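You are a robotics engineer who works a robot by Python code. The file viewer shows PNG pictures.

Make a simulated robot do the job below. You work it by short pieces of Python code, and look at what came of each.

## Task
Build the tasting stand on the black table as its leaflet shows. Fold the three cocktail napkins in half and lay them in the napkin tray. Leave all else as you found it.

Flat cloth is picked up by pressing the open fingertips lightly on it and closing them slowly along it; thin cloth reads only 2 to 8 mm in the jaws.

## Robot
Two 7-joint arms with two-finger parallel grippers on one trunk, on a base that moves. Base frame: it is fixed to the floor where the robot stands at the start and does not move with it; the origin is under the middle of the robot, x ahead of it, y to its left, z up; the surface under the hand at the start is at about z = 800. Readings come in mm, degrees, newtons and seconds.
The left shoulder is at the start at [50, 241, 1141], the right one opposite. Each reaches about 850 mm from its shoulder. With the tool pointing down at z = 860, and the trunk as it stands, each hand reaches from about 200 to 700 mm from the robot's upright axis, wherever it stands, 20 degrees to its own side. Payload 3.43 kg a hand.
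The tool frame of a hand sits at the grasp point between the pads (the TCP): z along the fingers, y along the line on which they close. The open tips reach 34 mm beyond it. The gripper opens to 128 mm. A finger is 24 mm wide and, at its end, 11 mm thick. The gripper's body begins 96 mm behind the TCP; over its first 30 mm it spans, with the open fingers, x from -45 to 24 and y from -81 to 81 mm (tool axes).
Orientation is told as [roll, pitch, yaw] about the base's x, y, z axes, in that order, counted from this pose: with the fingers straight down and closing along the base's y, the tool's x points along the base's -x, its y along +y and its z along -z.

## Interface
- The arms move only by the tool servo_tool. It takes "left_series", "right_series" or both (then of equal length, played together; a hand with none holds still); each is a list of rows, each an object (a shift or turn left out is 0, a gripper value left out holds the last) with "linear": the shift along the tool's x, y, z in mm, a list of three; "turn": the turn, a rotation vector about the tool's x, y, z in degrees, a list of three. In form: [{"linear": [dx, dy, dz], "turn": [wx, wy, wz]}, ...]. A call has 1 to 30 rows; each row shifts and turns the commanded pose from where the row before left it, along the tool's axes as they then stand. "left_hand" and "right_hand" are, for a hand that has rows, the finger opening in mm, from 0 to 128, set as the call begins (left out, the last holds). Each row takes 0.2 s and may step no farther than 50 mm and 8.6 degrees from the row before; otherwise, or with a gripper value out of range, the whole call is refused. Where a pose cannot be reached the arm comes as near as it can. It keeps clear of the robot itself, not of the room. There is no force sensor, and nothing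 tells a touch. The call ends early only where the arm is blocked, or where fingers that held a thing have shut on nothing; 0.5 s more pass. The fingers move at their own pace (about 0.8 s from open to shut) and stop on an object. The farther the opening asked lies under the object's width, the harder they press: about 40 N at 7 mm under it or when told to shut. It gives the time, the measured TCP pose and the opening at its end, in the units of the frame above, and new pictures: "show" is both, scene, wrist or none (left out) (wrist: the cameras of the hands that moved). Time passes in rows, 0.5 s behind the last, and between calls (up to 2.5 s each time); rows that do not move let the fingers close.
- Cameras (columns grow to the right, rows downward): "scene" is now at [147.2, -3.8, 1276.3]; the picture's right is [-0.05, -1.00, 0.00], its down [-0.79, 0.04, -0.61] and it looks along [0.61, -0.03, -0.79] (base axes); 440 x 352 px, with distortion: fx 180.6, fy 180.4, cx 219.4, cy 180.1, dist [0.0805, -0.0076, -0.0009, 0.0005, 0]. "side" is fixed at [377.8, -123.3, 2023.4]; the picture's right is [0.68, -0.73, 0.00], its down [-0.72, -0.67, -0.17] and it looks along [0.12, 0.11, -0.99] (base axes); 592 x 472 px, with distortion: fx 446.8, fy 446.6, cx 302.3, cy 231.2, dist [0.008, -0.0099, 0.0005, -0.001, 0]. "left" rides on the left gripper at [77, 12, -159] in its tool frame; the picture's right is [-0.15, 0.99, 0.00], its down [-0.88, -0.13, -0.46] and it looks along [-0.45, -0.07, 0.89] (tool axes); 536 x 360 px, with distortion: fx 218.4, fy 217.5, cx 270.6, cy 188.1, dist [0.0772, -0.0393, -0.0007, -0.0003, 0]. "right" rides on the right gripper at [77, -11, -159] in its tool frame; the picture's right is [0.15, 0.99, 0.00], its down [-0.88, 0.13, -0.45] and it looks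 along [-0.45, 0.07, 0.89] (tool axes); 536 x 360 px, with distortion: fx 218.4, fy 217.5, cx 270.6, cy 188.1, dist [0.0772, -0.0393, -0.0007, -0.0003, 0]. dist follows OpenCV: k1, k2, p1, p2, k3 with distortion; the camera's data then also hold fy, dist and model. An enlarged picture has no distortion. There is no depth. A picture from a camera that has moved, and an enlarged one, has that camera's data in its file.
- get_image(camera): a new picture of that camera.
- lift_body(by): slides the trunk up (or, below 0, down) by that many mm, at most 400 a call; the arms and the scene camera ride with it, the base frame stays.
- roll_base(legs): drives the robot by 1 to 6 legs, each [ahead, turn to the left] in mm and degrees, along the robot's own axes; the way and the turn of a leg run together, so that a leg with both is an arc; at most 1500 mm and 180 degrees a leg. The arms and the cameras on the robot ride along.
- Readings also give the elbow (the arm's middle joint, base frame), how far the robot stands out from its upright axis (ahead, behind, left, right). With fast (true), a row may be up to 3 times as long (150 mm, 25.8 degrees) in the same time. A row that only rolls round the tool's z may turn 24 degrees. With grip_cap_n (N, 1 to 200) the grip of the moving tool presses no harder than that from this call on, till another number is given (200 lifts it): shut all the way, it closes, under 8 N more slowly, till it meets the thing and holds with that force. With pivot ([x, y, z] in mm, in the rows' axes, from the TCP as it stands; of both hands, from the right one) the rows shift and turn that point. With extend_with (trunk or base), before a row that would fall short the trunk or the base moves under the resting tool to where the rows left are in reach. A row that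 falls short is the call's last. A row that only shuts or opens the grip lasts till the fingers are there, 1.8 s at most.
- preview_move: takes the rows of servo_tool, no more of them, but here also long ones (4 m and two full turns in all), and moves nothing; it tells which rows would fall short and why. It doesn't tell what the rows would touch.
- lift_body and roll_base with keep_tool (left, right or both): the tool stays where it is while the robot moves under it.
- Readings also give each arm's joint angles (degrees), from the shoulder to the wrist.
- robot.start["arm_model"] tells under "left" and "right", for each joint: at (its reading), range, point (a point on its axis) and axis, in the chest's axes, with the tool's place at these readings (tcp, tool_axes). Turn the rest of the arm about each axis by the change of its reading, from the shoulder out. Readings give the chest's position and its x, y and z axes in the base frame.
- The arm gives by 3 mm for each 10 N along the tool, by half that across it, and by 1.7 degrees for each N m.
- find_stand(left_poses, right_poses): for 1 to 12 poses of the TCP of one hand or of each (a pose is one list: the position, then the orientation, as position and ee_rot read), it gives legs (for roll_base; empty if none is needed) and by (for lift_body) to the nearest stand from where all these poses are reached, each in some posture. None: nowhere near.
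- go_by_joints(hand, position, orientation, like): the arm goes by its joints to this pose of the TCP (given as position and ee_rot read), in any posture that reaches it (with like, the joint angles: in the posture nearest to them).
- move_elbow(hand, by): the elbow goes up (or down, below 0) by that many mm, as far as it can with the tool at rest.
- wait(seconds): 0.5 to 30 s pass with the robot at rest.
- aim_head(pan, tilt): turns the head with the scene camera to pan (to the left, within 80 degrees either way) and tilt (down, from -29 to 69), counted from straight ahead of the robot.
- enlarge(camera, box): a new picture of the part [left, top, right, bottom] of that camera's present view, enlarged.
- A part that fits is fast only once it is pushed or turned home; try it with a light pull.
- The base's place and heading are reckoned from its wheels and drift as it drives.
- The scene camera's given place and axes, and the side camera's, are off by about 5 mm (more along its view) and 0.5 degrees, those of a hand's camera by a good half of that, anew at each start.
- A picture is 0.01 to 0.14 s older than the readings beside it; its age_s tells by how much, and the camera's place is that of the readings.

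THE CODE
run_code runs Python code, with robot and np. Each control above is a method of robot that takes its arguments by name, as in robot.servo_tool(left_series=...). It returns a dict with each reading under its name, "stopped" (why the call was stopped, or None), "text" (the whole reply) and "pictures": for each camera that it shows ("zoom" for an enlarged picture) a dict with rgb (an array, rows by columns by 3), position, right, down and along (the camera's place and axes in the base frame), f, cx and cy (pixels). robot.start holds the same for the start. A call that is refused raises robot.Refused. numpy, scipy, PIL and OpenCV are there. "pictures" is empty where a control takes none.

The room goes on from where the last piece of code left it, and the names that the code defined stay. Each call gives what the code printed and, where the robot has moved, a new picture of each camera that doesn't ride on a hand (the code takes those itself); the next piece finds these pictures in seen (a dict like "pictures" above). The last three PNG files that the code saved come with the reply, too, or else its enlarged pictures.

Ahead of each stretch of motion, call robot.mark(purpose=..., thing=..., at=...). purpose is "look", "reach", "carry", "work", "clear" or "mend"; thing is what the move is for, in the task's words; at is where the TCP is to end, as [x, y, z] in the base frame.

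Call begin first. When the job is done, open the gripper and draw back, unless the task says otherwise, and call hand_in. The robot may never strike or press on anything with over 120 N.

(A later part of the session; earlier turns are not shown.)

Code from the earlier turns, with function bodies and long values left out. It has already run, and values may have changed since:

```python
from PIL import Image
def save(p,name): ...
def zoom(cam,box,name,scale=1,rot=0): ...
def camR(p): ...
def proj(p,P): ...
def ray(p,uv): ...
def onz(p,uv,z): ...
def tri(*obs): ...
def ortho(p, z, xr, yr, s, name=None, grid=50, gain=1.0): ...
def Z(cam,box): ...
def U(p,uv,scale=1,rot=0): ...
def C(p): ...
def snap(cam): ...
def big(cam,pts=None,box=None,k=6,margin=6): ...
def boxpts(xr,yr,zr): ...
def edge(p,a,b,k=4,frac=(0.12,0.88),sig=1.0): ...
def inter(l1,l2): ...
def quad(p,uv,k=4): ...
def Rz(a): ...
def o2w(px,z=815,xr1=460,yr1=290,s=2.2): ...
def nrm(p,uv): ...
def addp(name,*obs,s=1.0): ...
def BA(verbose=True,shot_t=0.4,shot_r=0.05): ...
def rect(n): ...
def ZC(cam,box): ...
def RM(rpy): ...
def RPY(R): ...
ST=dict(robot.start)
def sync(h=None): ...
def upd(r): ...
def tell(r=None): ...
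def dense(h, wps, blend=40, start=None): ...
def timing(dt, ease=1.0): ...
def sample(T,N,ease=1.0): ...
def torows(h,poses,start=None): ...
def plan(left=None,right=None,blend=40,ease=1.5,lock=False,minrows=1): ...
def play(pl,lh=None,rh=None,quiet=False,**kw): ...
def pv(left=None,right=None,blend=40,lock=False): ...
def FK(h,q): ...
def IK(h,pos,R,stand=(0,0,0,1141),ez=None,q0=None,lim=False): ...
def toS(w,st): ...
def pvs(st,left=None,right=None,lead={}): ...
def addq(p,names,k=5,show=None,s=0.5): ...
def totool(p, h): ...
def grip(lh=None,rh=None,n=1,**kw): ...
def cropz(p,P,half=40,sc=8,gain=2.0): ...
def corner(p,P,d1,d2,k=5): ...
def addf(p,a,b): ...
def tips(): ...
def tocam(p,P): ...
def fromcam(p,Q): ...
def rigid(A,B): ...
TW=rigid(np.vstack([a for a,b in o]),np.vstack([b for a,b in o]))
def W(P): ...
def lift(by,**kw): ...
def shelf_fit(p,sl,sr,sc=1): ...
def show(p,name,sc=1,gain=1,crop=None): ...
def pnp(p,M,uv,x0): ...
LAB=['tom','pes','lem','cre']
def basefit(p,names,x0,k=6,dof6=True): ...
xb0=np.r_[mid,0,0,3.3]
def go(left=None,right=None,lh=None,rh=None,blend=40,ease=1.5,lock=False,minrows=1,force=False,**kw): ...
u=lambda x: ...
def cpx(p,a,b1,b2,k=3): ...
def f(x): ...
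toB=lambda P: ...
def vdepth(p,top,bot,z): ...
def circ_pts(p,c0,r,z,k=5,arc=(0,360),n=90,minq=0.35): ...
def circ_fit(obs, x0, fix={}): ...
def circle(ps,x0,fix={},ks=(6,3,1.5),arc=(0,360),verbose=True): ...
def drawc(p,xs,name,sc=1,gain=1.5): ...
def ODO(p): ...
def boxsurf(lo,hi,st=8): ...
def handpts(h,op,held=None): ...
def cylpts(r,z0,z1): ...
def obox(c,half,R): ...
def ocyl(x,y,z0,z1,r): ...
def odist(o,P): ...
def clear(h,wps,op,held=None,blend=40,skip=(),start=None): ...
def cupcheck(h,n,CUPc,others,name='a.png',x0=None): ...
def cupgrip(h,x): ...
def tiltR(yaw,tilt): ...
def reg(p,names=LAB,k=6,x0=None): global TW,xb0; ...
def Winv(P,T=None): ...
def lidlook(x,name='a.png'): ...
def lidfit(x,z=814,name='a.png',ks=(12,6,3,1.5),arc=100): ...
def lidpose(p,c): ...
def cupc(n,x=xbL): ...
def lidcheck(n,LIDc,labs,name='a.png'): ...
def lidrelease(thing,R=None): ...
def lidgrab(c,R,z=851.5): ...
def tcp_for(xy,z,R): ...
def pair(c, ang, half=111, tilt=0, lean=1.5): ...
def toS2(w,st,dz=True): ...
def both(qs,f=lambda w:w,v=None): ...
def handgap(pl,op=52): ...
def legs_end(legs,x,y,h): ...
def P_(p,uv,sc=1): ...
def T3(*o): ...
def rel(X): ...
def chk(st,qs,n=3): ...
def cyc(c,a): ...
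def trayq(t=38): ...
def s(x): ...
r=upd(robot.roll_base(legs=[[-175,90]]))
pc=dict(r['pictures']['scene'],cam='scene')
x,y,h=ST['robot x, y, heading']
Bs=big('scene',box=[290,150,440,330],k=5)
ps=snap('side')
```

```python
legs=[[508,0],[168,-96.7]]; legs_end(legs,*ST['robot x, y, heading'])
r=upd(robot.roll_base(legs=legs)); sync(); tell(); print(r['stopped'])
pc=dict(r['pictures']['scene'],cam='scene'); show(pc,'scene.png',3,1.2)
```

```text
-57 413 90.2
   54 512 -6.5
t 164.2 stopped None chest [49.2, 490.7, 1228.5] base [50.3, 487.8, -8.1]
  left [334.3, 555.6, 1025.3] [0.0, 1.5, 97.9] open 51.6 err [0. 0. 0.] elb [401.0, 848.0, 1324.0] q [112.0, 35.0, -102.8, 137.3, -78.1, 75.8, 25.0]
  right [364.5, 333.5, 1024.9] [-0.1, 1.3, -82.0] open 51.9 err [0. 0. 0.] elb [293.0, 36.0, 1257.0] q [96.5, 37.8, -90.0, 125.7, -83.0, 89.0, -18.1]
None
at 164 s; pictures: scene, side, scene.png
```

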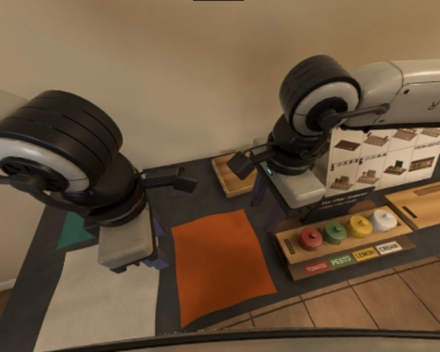

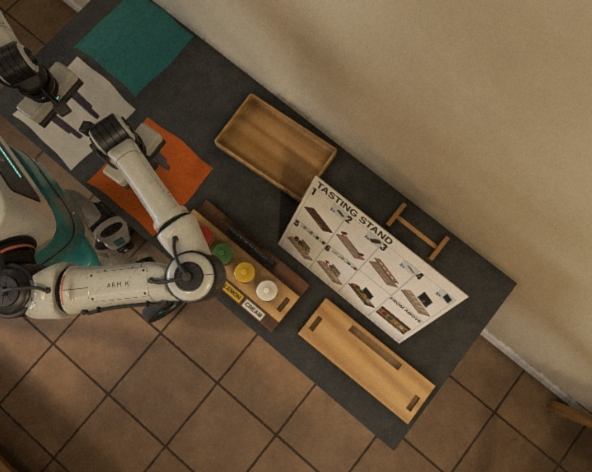

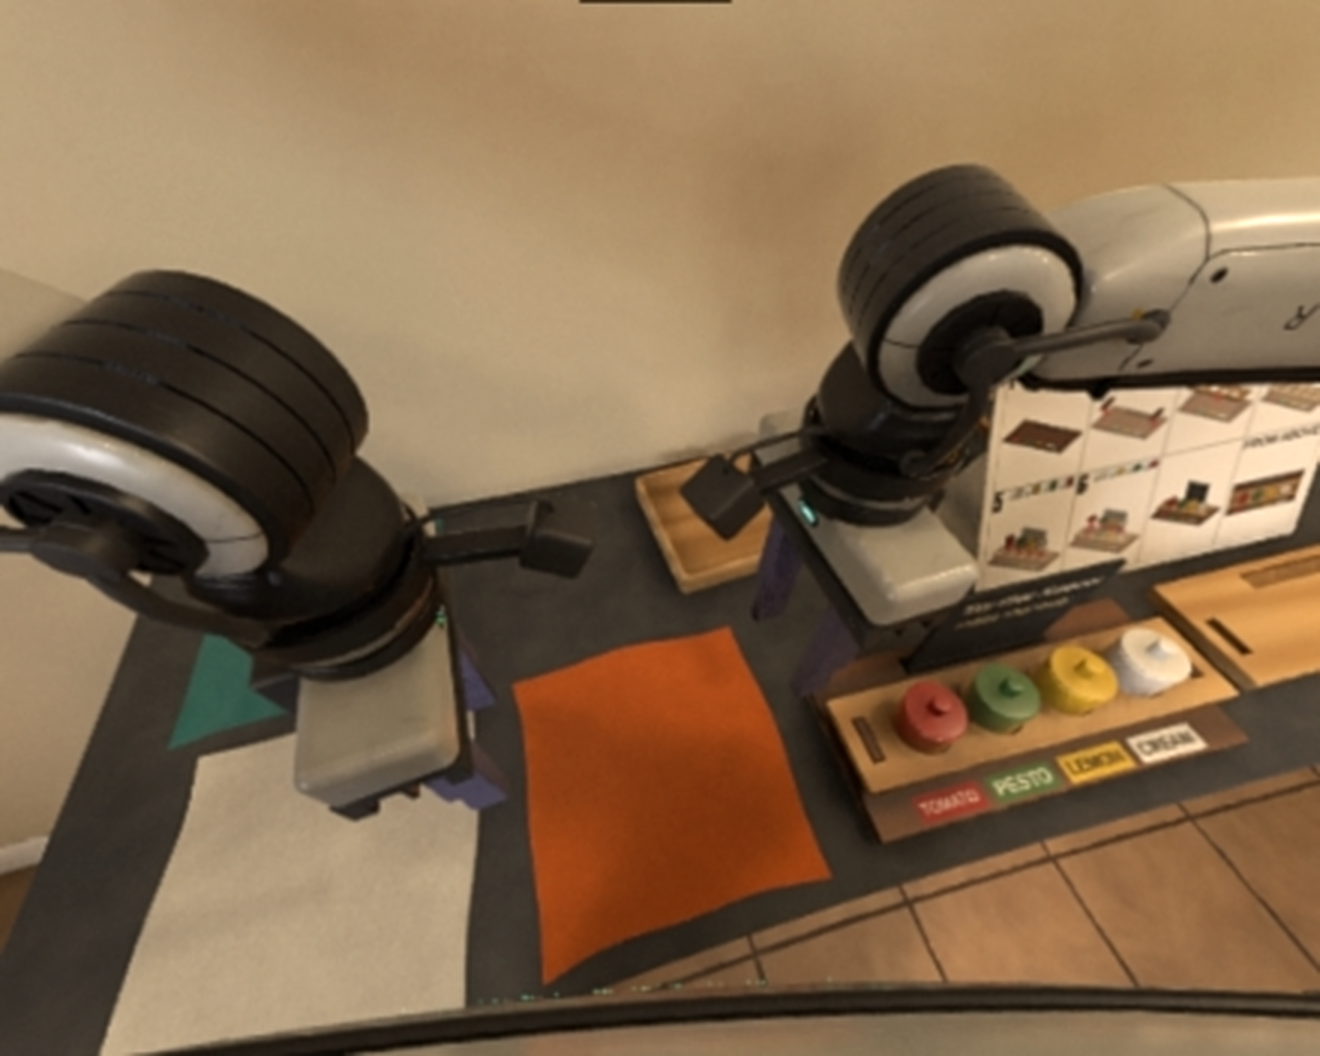

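```python
Bs=big('scene',box=[160,140,440,335],k=5); show(Bs,'Bs.png',1,1.3)
_=ortho(C(Bs),803,(180,780),(-100,800),1.6,'o1.png',50,1.3)
pl_=snap('left'); pr_=snap('right')
a=ortho(C(pl_),803,(180,780),(200,800),1.5,None,50,1.3); b=ortho(C(pr_),803,(180,780),(0,600),1.5,None,50,1.3)
Image.fromarray(np.hstack([a,b])).save('o2.png')
```

```text
at 164 s; pictures: Bs.png, o1.png, o2.png
```

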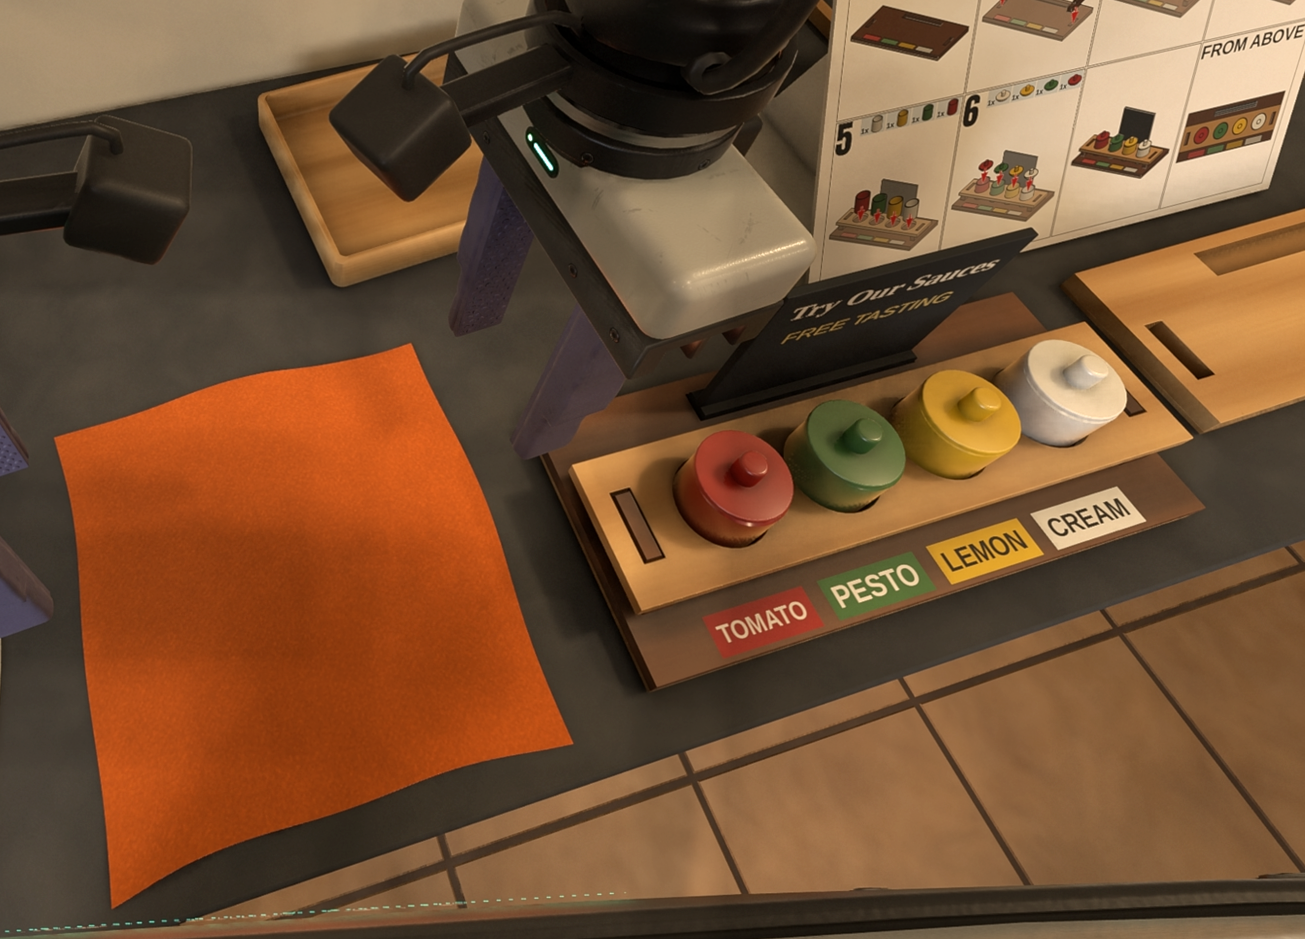

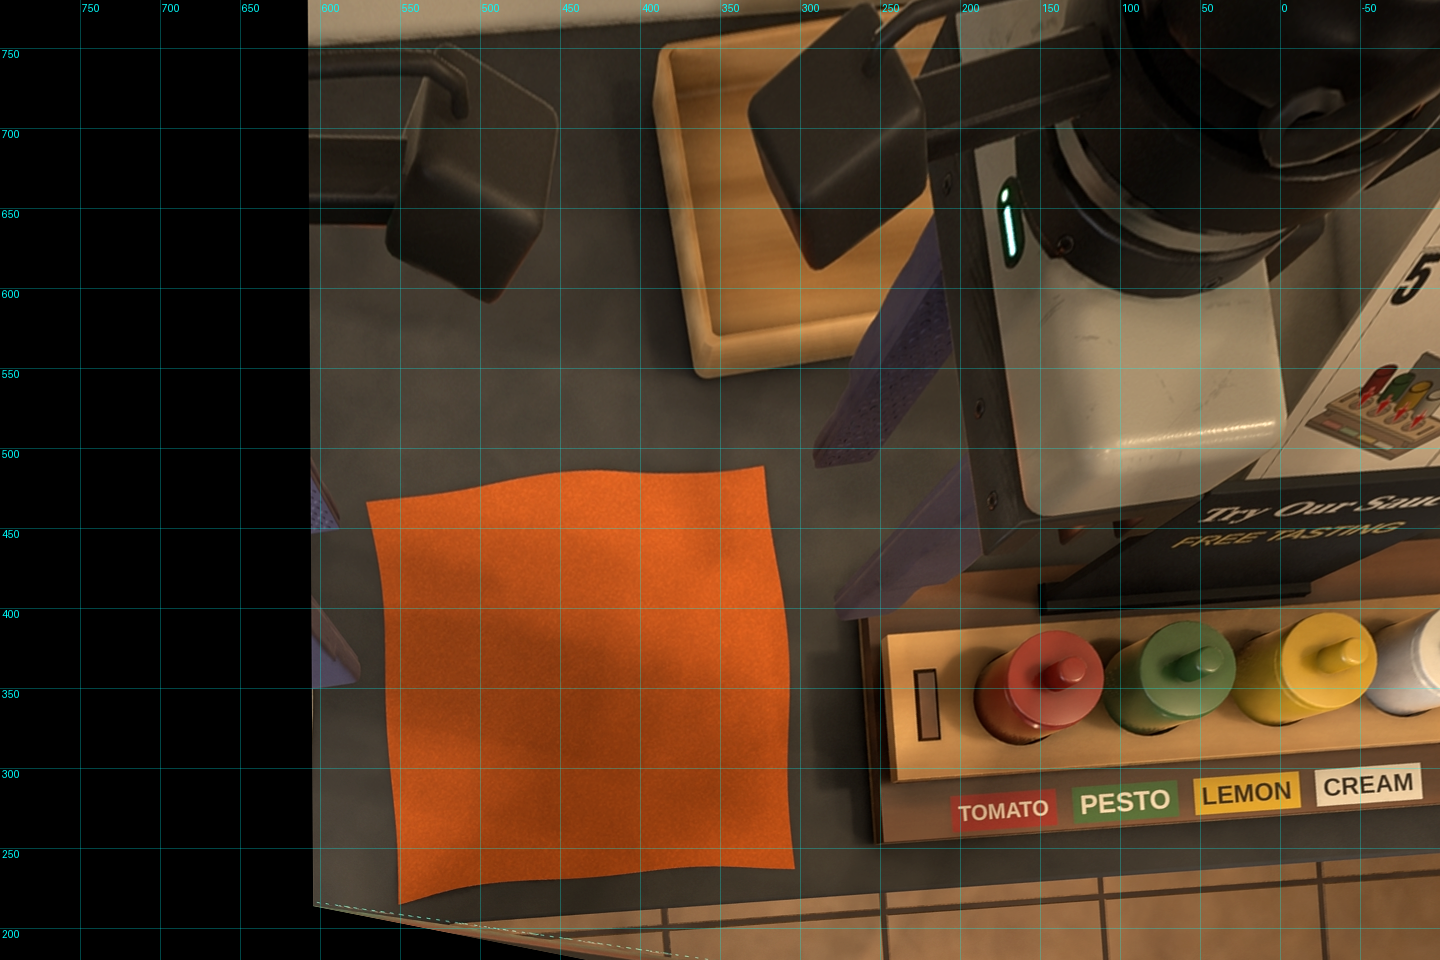

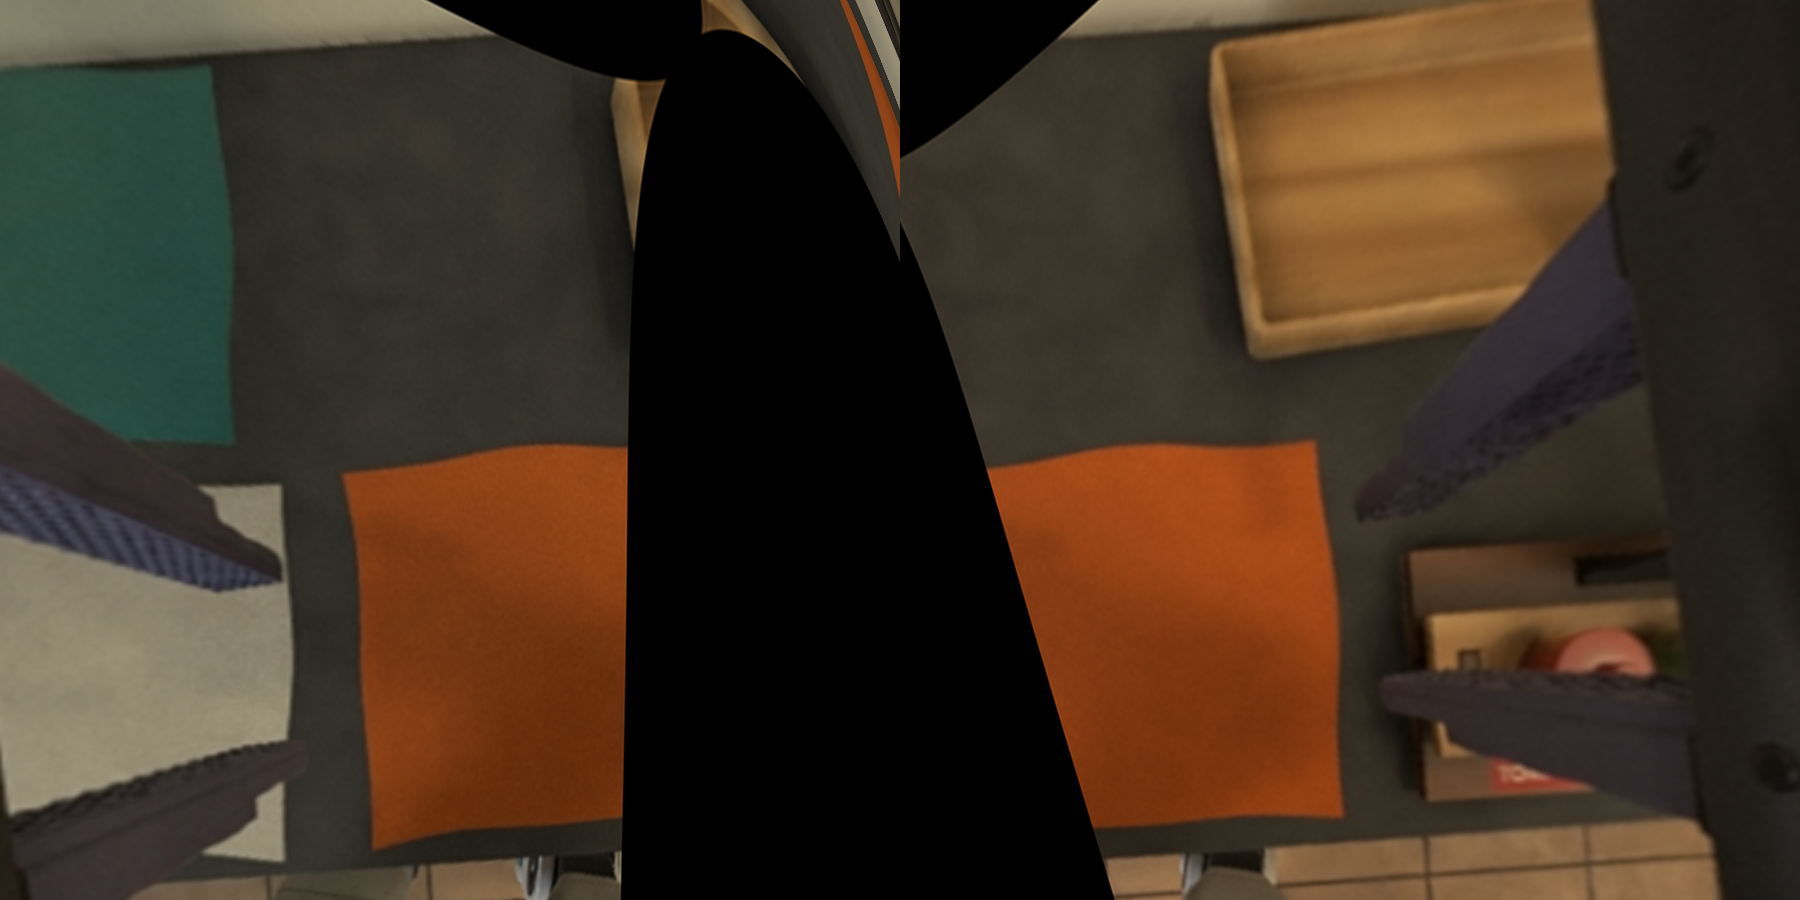

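```python
x0=xb0.copy(); x0[:2]+=[-3,-7]; x0[5]+=0.5
old=reg(Bs,x0=x0)
def Wp(p): return Rz(TW[0])@np.array(p,float)+TW[1]
oc=[onz(C(Bs),uv,803.5) for uv in[(111.5,908),(573.5,743.5),(412,343.5),(54,437)]]
print(np.round(oc,1),np.mean(oc,0))
for p in[(358,444,803),(341,742,803),(613,779,803),(656,235,838)]: print(Wp(np.array(p)+[1,.5,0]))
Rt=big('right',pts=boxpts((540,770),(130,400),(802,840)),k=5); show(Rt,'Rt.png',1.5,1.3)
_=ortho(C(Rt),838,(520,790),(60,420),4,'o1.png',20,1.3)
Sd=big('side',pts=boxpts((540,770),(70,400),(802,840)),k=6); _=ortho(ODO(Sd),838,(520,790),(60,420),4,'o2.png',20,1.3)
```

```text
base 4dof [338.42  80.06 824.     4.47] rms 2.97
base 4dof [338.98  76.48 820.9    4.5 ] rms 1.55
TW 1.0891928965318125 [ -2.13 -13.84   0.  ]
[[215.1 551.  803.5]
 [237.  303.5 803.5]
 [487.9 322.3 803.5]
 [466.2 571.  803.5]] [351.56 436.96 803.5 ]
[348.36 437.4  803.  ]
[325.7  735.03 803.  ]
[596.94 777.19 803.  ]
[650.28 234.1  838.  ]
at 164 s; pictures: Rt.png, o1.png, o2.png
```

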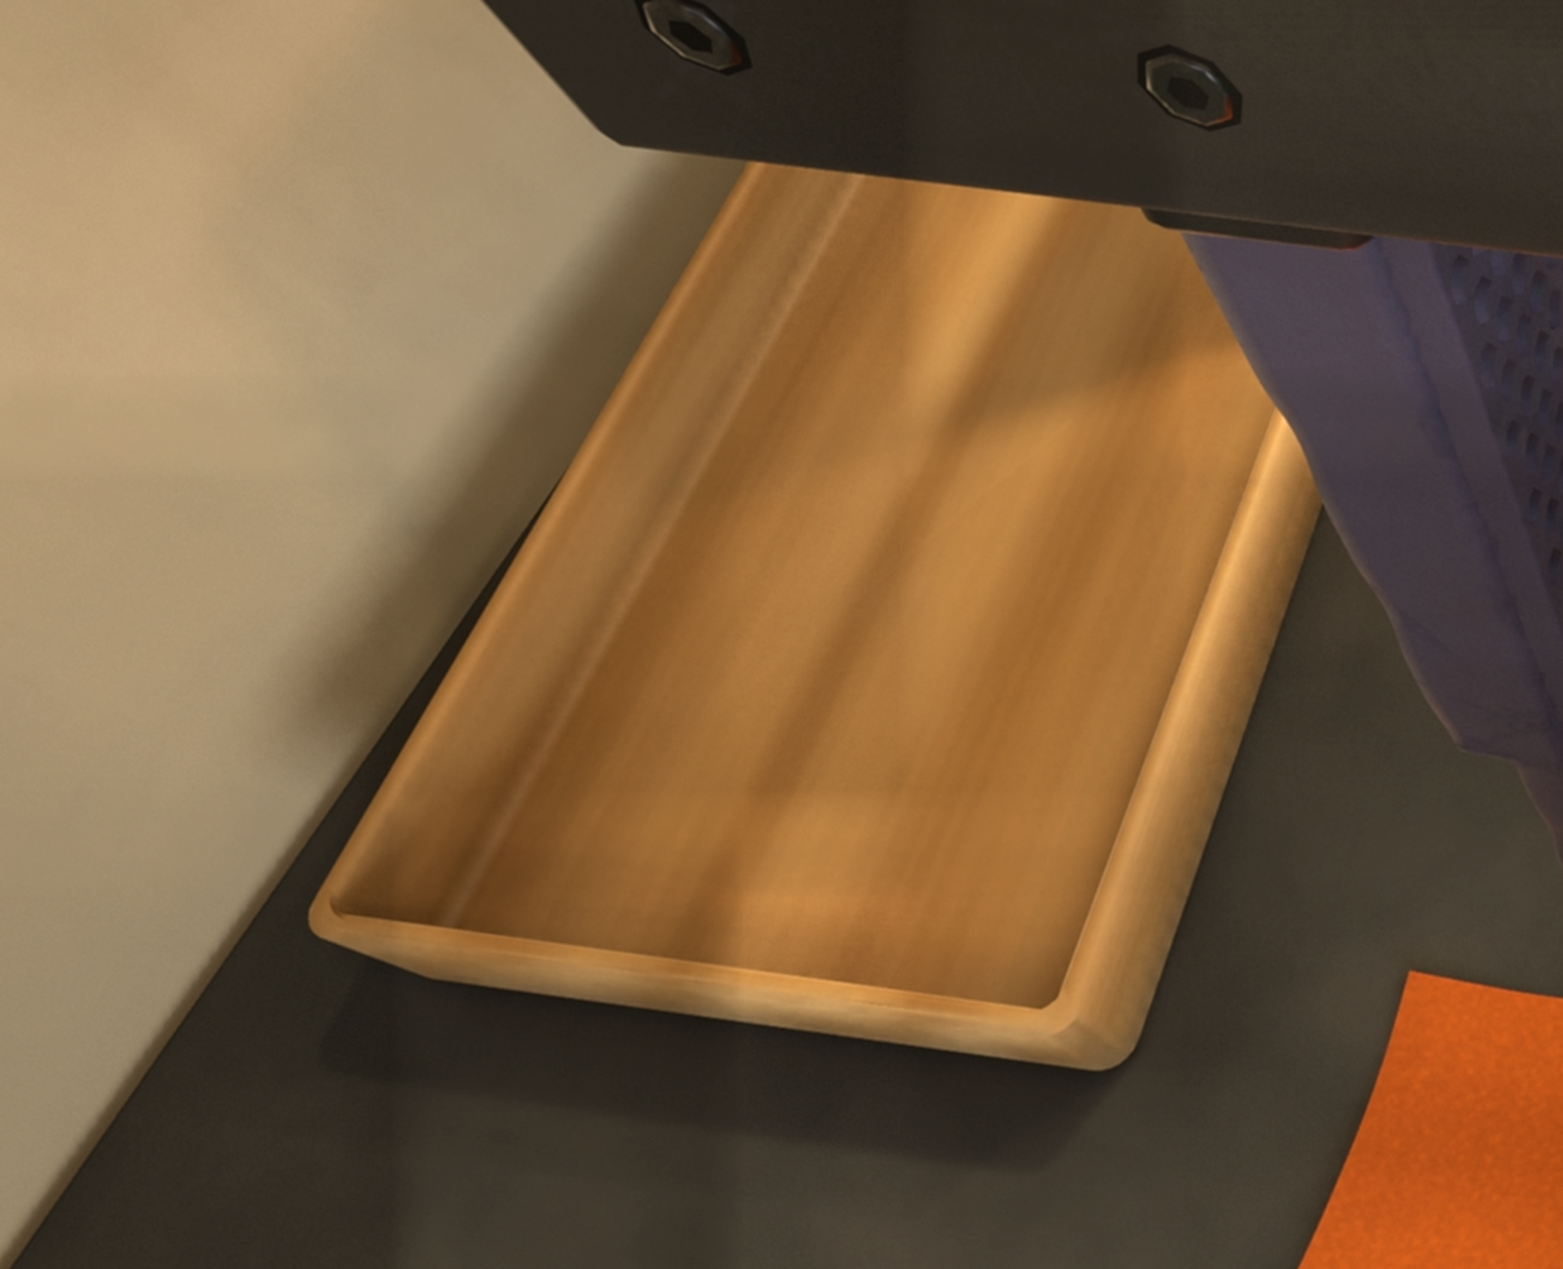

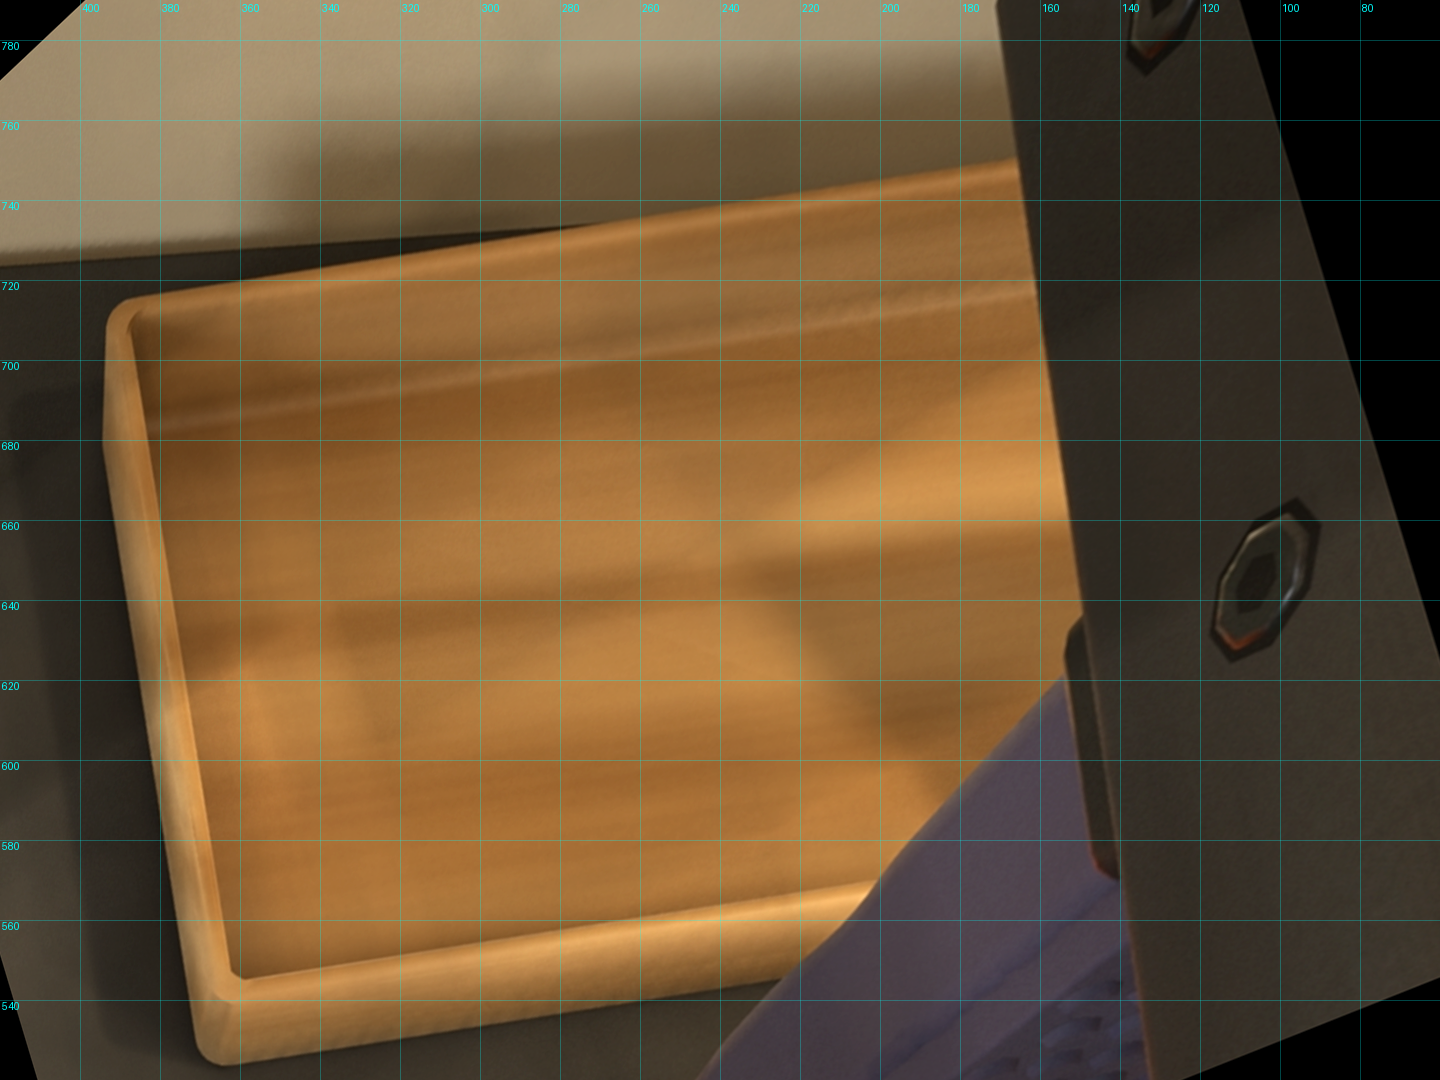

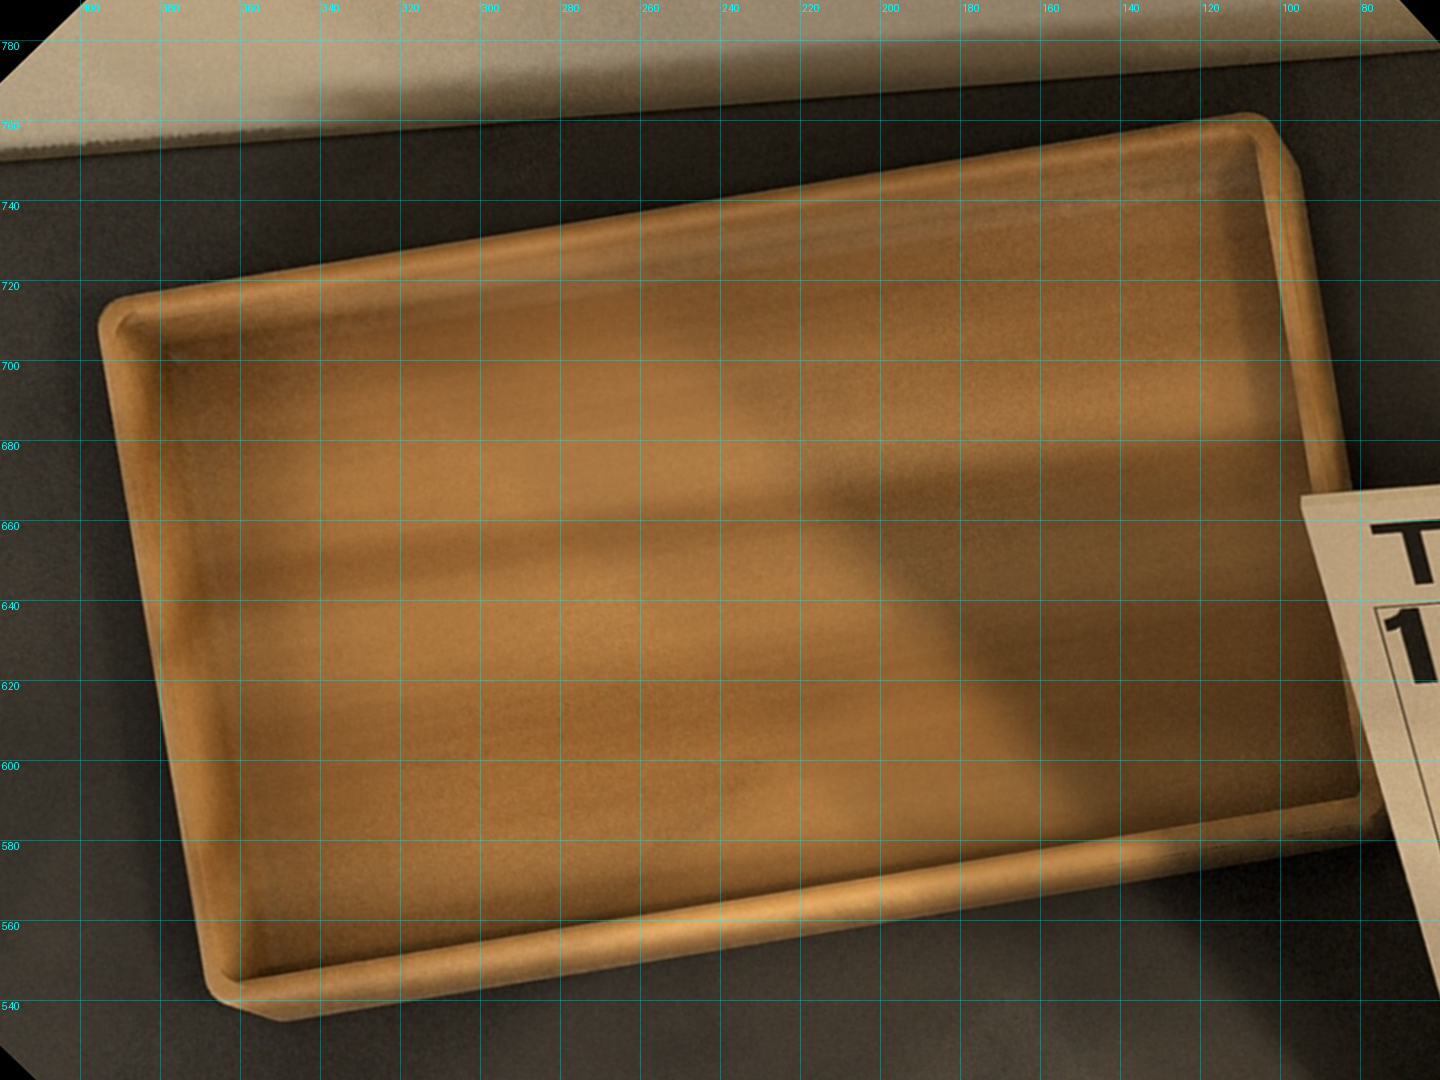

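```python
TC=np.array([650.3,234.3]); TA=9.1
def tp(u,z,v=0):   # point in the tray: u forward from its centre, v to the left
    return np.r_[TC+(Rz(np.radians(TA))@[u,v,0])[:2],z]
OC=(351.7,435.5); OA=5.0
st=(ST['chest position'][0],ST['chest position'][1],np.degrees(np.arctan2(ST['chest axes'][0][1],ST['chest axes'][0][0])),1150); print(st)
def trayq(t=38):
    return [pair([535,325,965],7,tilt=20),pair(tp(45,960),TA,tilt=t),pair(tp(65,915),TA,tilt=t),pair(tp(-32,824),TA,tilt=t-10)]
print(chk(st,cyc(OC,OA)+trayq()))
print('white',chk(st,[pair([390,600,950],0)]+cyc((329,735),1)))
robot.mark(purpose='reach',thing='orange cocktail napkin',at=[342,546,836])
lift(-78)
qs=[pair([*OC,815],OA),pair([*OC,801.5],OA)]
b=both(qs,v=[46,7])
for h in b: clear(h,b[h],52,skip=('table',))
r=go(**b,lock=True,blend=5)
```

```text
(49.2, 490.7, np.float64(-8.105793581956034), 1150)
ok
white right hand would fall short: row 6, 7, 8, 9, 10, 11, 12 (row 6: the arm would meet the robot's body; short by 3.0 mm and 0.0 degrees; no clear posture reaches the last pose from here; it does with the base -100.0 mm ahead and 0.0 to the left; with extend_with the robot looks for a place from which the rows are in reach)
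t 165.7 stopped None chest [49.3, 490.6, 1150.7] base [50.4, 487.7, -8.1]
  left [334.6, 555.7, 947.8] [0.0, 1.5, 97.9] open 51.6 err [0. 0. 0.] elb [401.0, 848.0, 1246.0] q [111.9, 35.1, -102.7, 137.4, -78.1, 75.9, 25.0]
  right [364.6, 333.4, 947.3] [-0.1, 1.3, -82.1] open 51.9 err [0. 0. 0.] elb [293.0, 36.0, 1180.0] q [96.5, 37.8, -90.0, 125.7, -83.0, 89.0, -18.1]
left clearance {}
right clearance {}
t 167.2 stopped None chest [49.2, 490.7, 1150.0] base [50.4, 487.7, -8.1]
  left [341.3, 547.0, 835.7] [-0.3, 1.4, 94.9] open 51.6 err [-0.6  0.   0.2] elb [427.0, 818.0, 1182.0] q [98.3, 29.4, -116.0, 133.2, -100.9, 68.0, 27.3]
  right [361.4, 324.0, 836.0] [0.0, 1.6, -84.8] open 51.9 err [-0.1 -0.   0.5] elb [287.0, 30.0, 1120.0] q [83.9, 39.3, -99.9, 125.3, -101.5, 80.0, -16.1]
at 167 s; pictures: scene, side
```

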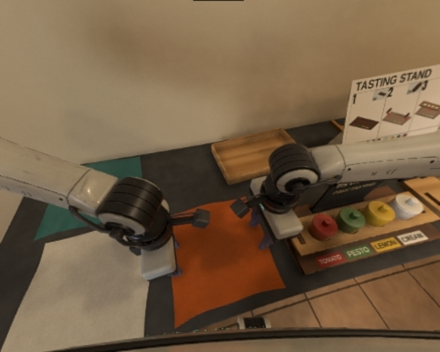

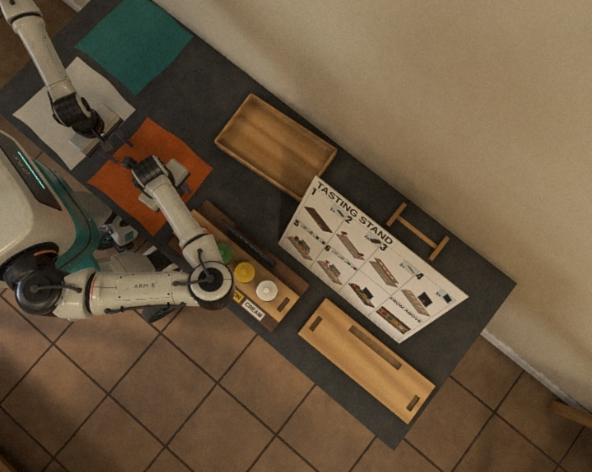

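```python
def tipsview(k=5):
    out=[]
    for h in('left','right'):
        p,R=np.array(ST[h+'_position']),RM(ST[h+'_ee_rot'])
        pts=np.array([[x,y,z] for x in(-30,50) for y in(-60,60) for z in(0,40)])@R.T+p
        q=big(h,pts=pts,k=k); show(q,h+'.png',1.5,1.3); out.append(q)
    return out
Lq,Rq=tipsview()
Bs=big('scene',box=[150,180,310,320],k=6); show(Bs,'Bs.png',1.5,1.3)
```

```text
at 167 s; pictures: left.png, right.png, Bs.png
```

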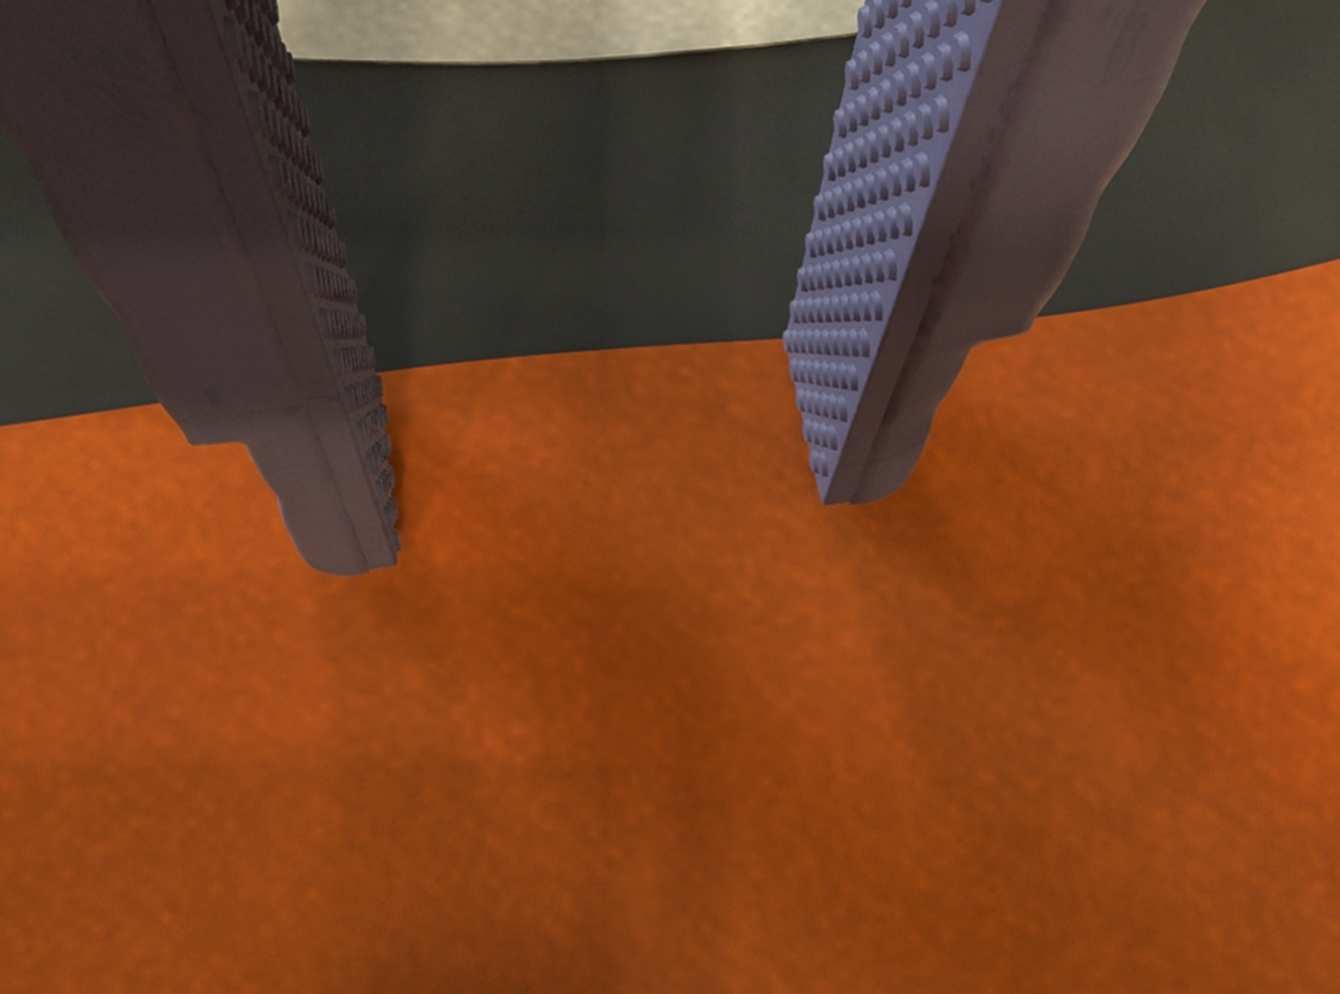

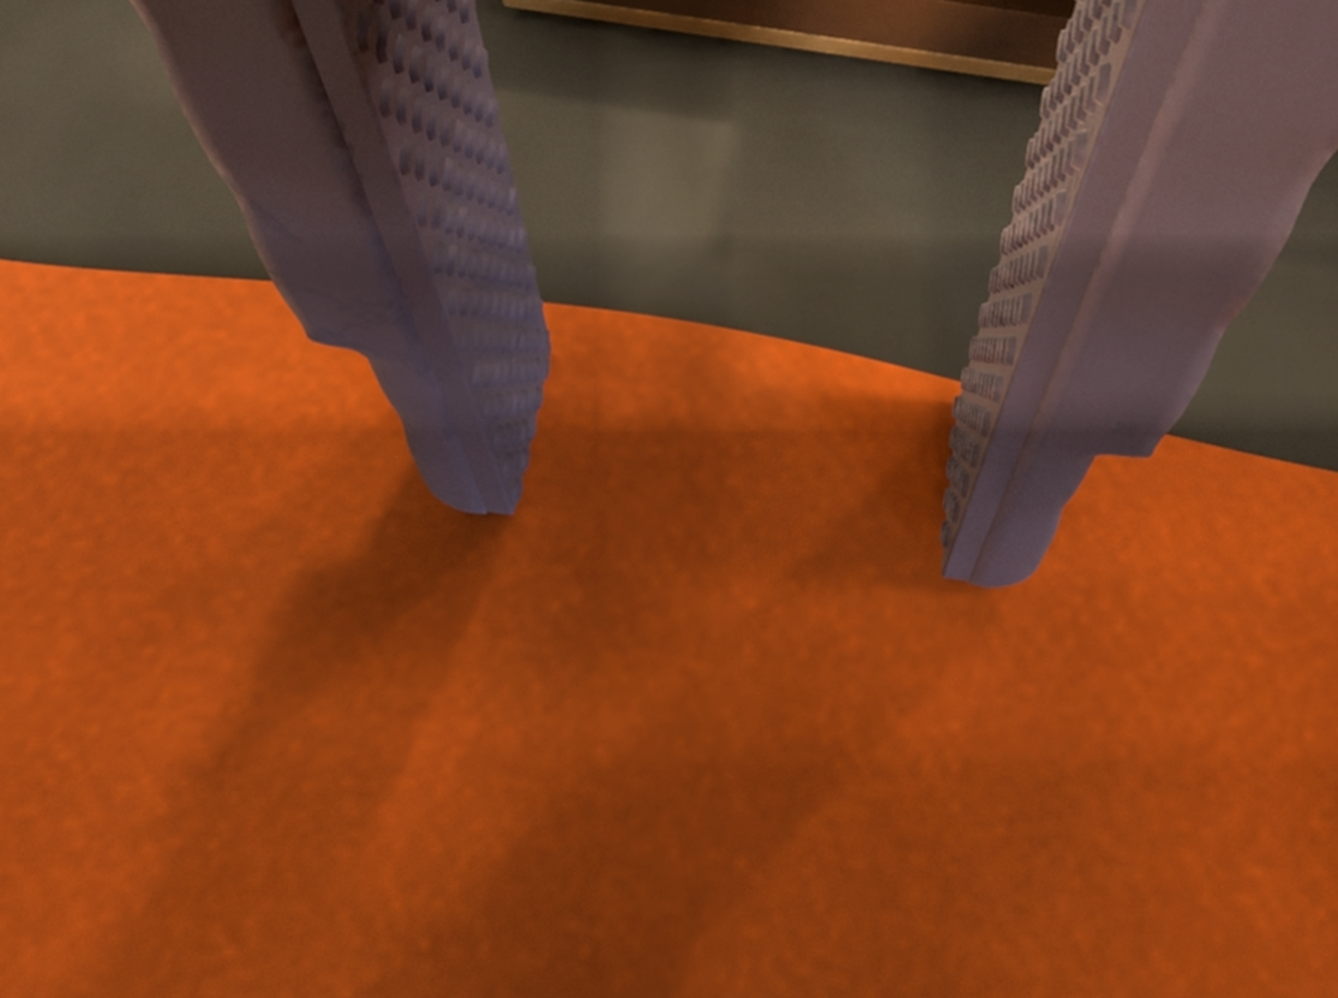

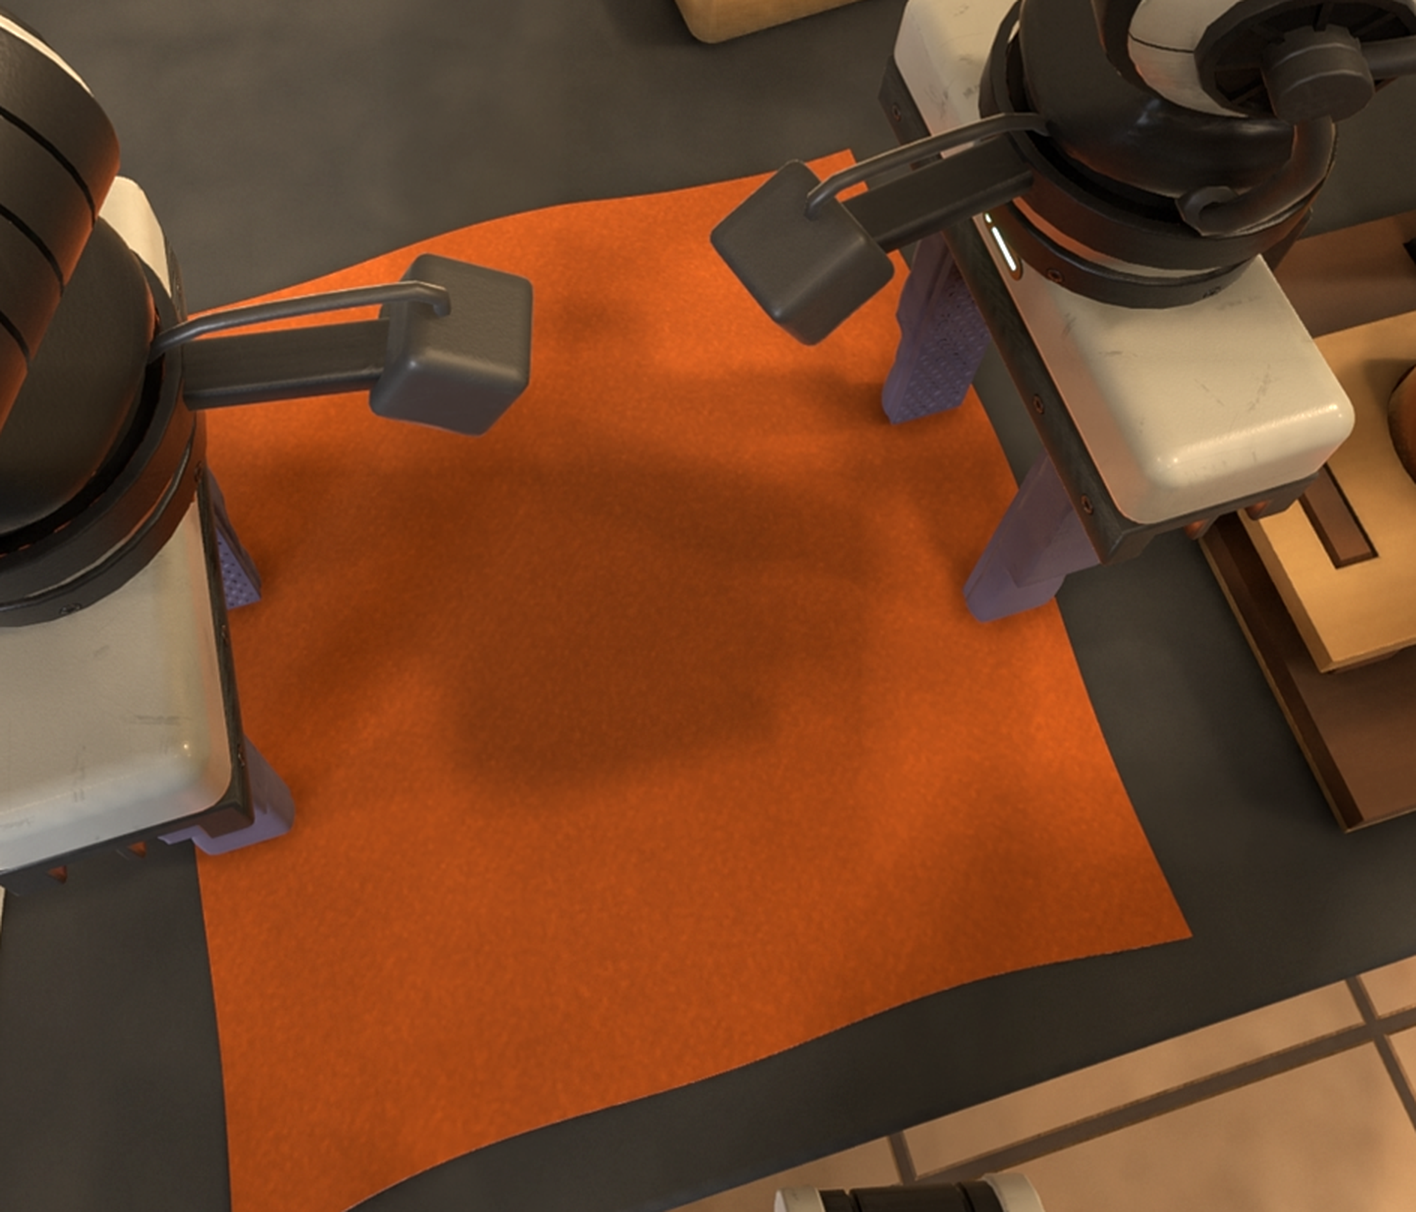

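```python
r=go(**both([pair([*OC,799.5],OA)],v=[7]),lock=True)
```

```text
t 167.6 stopped None chest [48.8, 490.8, 1150.2] base [50.4, 487.7, -8.1]
  left [341.4, 546.9, 835.5] [-0.2, 1.4, 94.9] open 51.3 err [-0.5 -0.1  2. ] elb [427.0, 818.0, 1181.0] q [98.2, 29.4, -116.0, 133.1, -100.9, 68.0, 27.2]
  right [361.4, 324.0, 835.9] [0.1, 1.6, -84.8] open 51.9 err [-0.1 -0.   2.4] elb [287.0, 30.0, 1120.0] q [83.8, 39.3, -99.9, 125.3, -101.6, 80.0, -16.1]
at 168 s; pictures: scene, side
```

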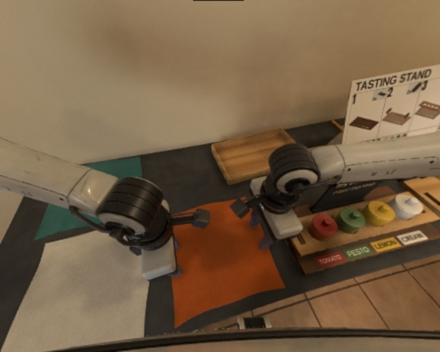

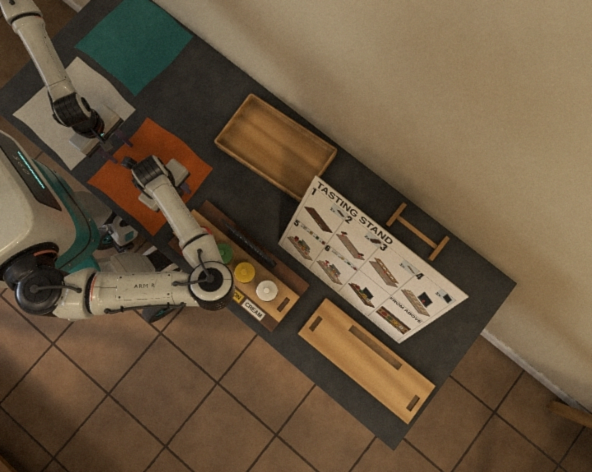

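```python
r=grip(lh=0,rh=0,grip_cap_n=7); print(r['text'][:600])
Lq,Rq=tipsview()
Bs=big('scene',box=[150,180,310,320],k=6); show(Bs,'Bs.png',1.5,1.3)
```

```text
t 172.4 stopped None chest [48.7, 490.8, 1149.9] base [50.4, 487.7, -8.1]
  left [341.5, 546.7, 835.5] [0.1, 1.6, 94.8] open 2.1 err [-0.4 -0.3  2. ] elb [426.0, 821.0, 1180.0] q [98.0, 29.9, -115.8, 133.0, -100.6, 67.9, 26.5]
  right [360.9, 324.5, 836.0] [0.2, 1.8, -85.1] open 9.3 err [-0.6  0.5  2.5] elb [287.0, 29.0, 1119.0] q [83.7, 39.5, -99.8, 125.5, -101.7, 79.9, -15.7]
time: 172.4
left_position: [341.5, 546.7, 835.5]
left_ee_rot: [0.1, 1.6, 94.8]
left_opening: 2.1
left_joint angles: [98.0, 29.9, -115.8, 133.0, -100.6, 67.9, 26.5]
left_elbow: [426.0, 821.0, 1180.0]
right_position: [360.9, 324.5, 836.0]
right_ee_rot: [0.2, 1.8, -85.1]
right_opening: 9.3
right_joint angles: [83.7, 39.5, -99.8, 125.5, -101.7, 79.9, -15.7]
right_elbow: [287.0, 29.0, 1119.0]
left joints allow a turn about the tool's z of: [200.0, -150.0]
right joints allow a turn about the tool's z of: [190.0, -160.0]
trunk travel left (down, up): [-322.0, 79.0]
robot x, y, heading: [50.4, 487.7,
at 172 s; pictures: scene, side, left.png, right.png, Bs.png
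```

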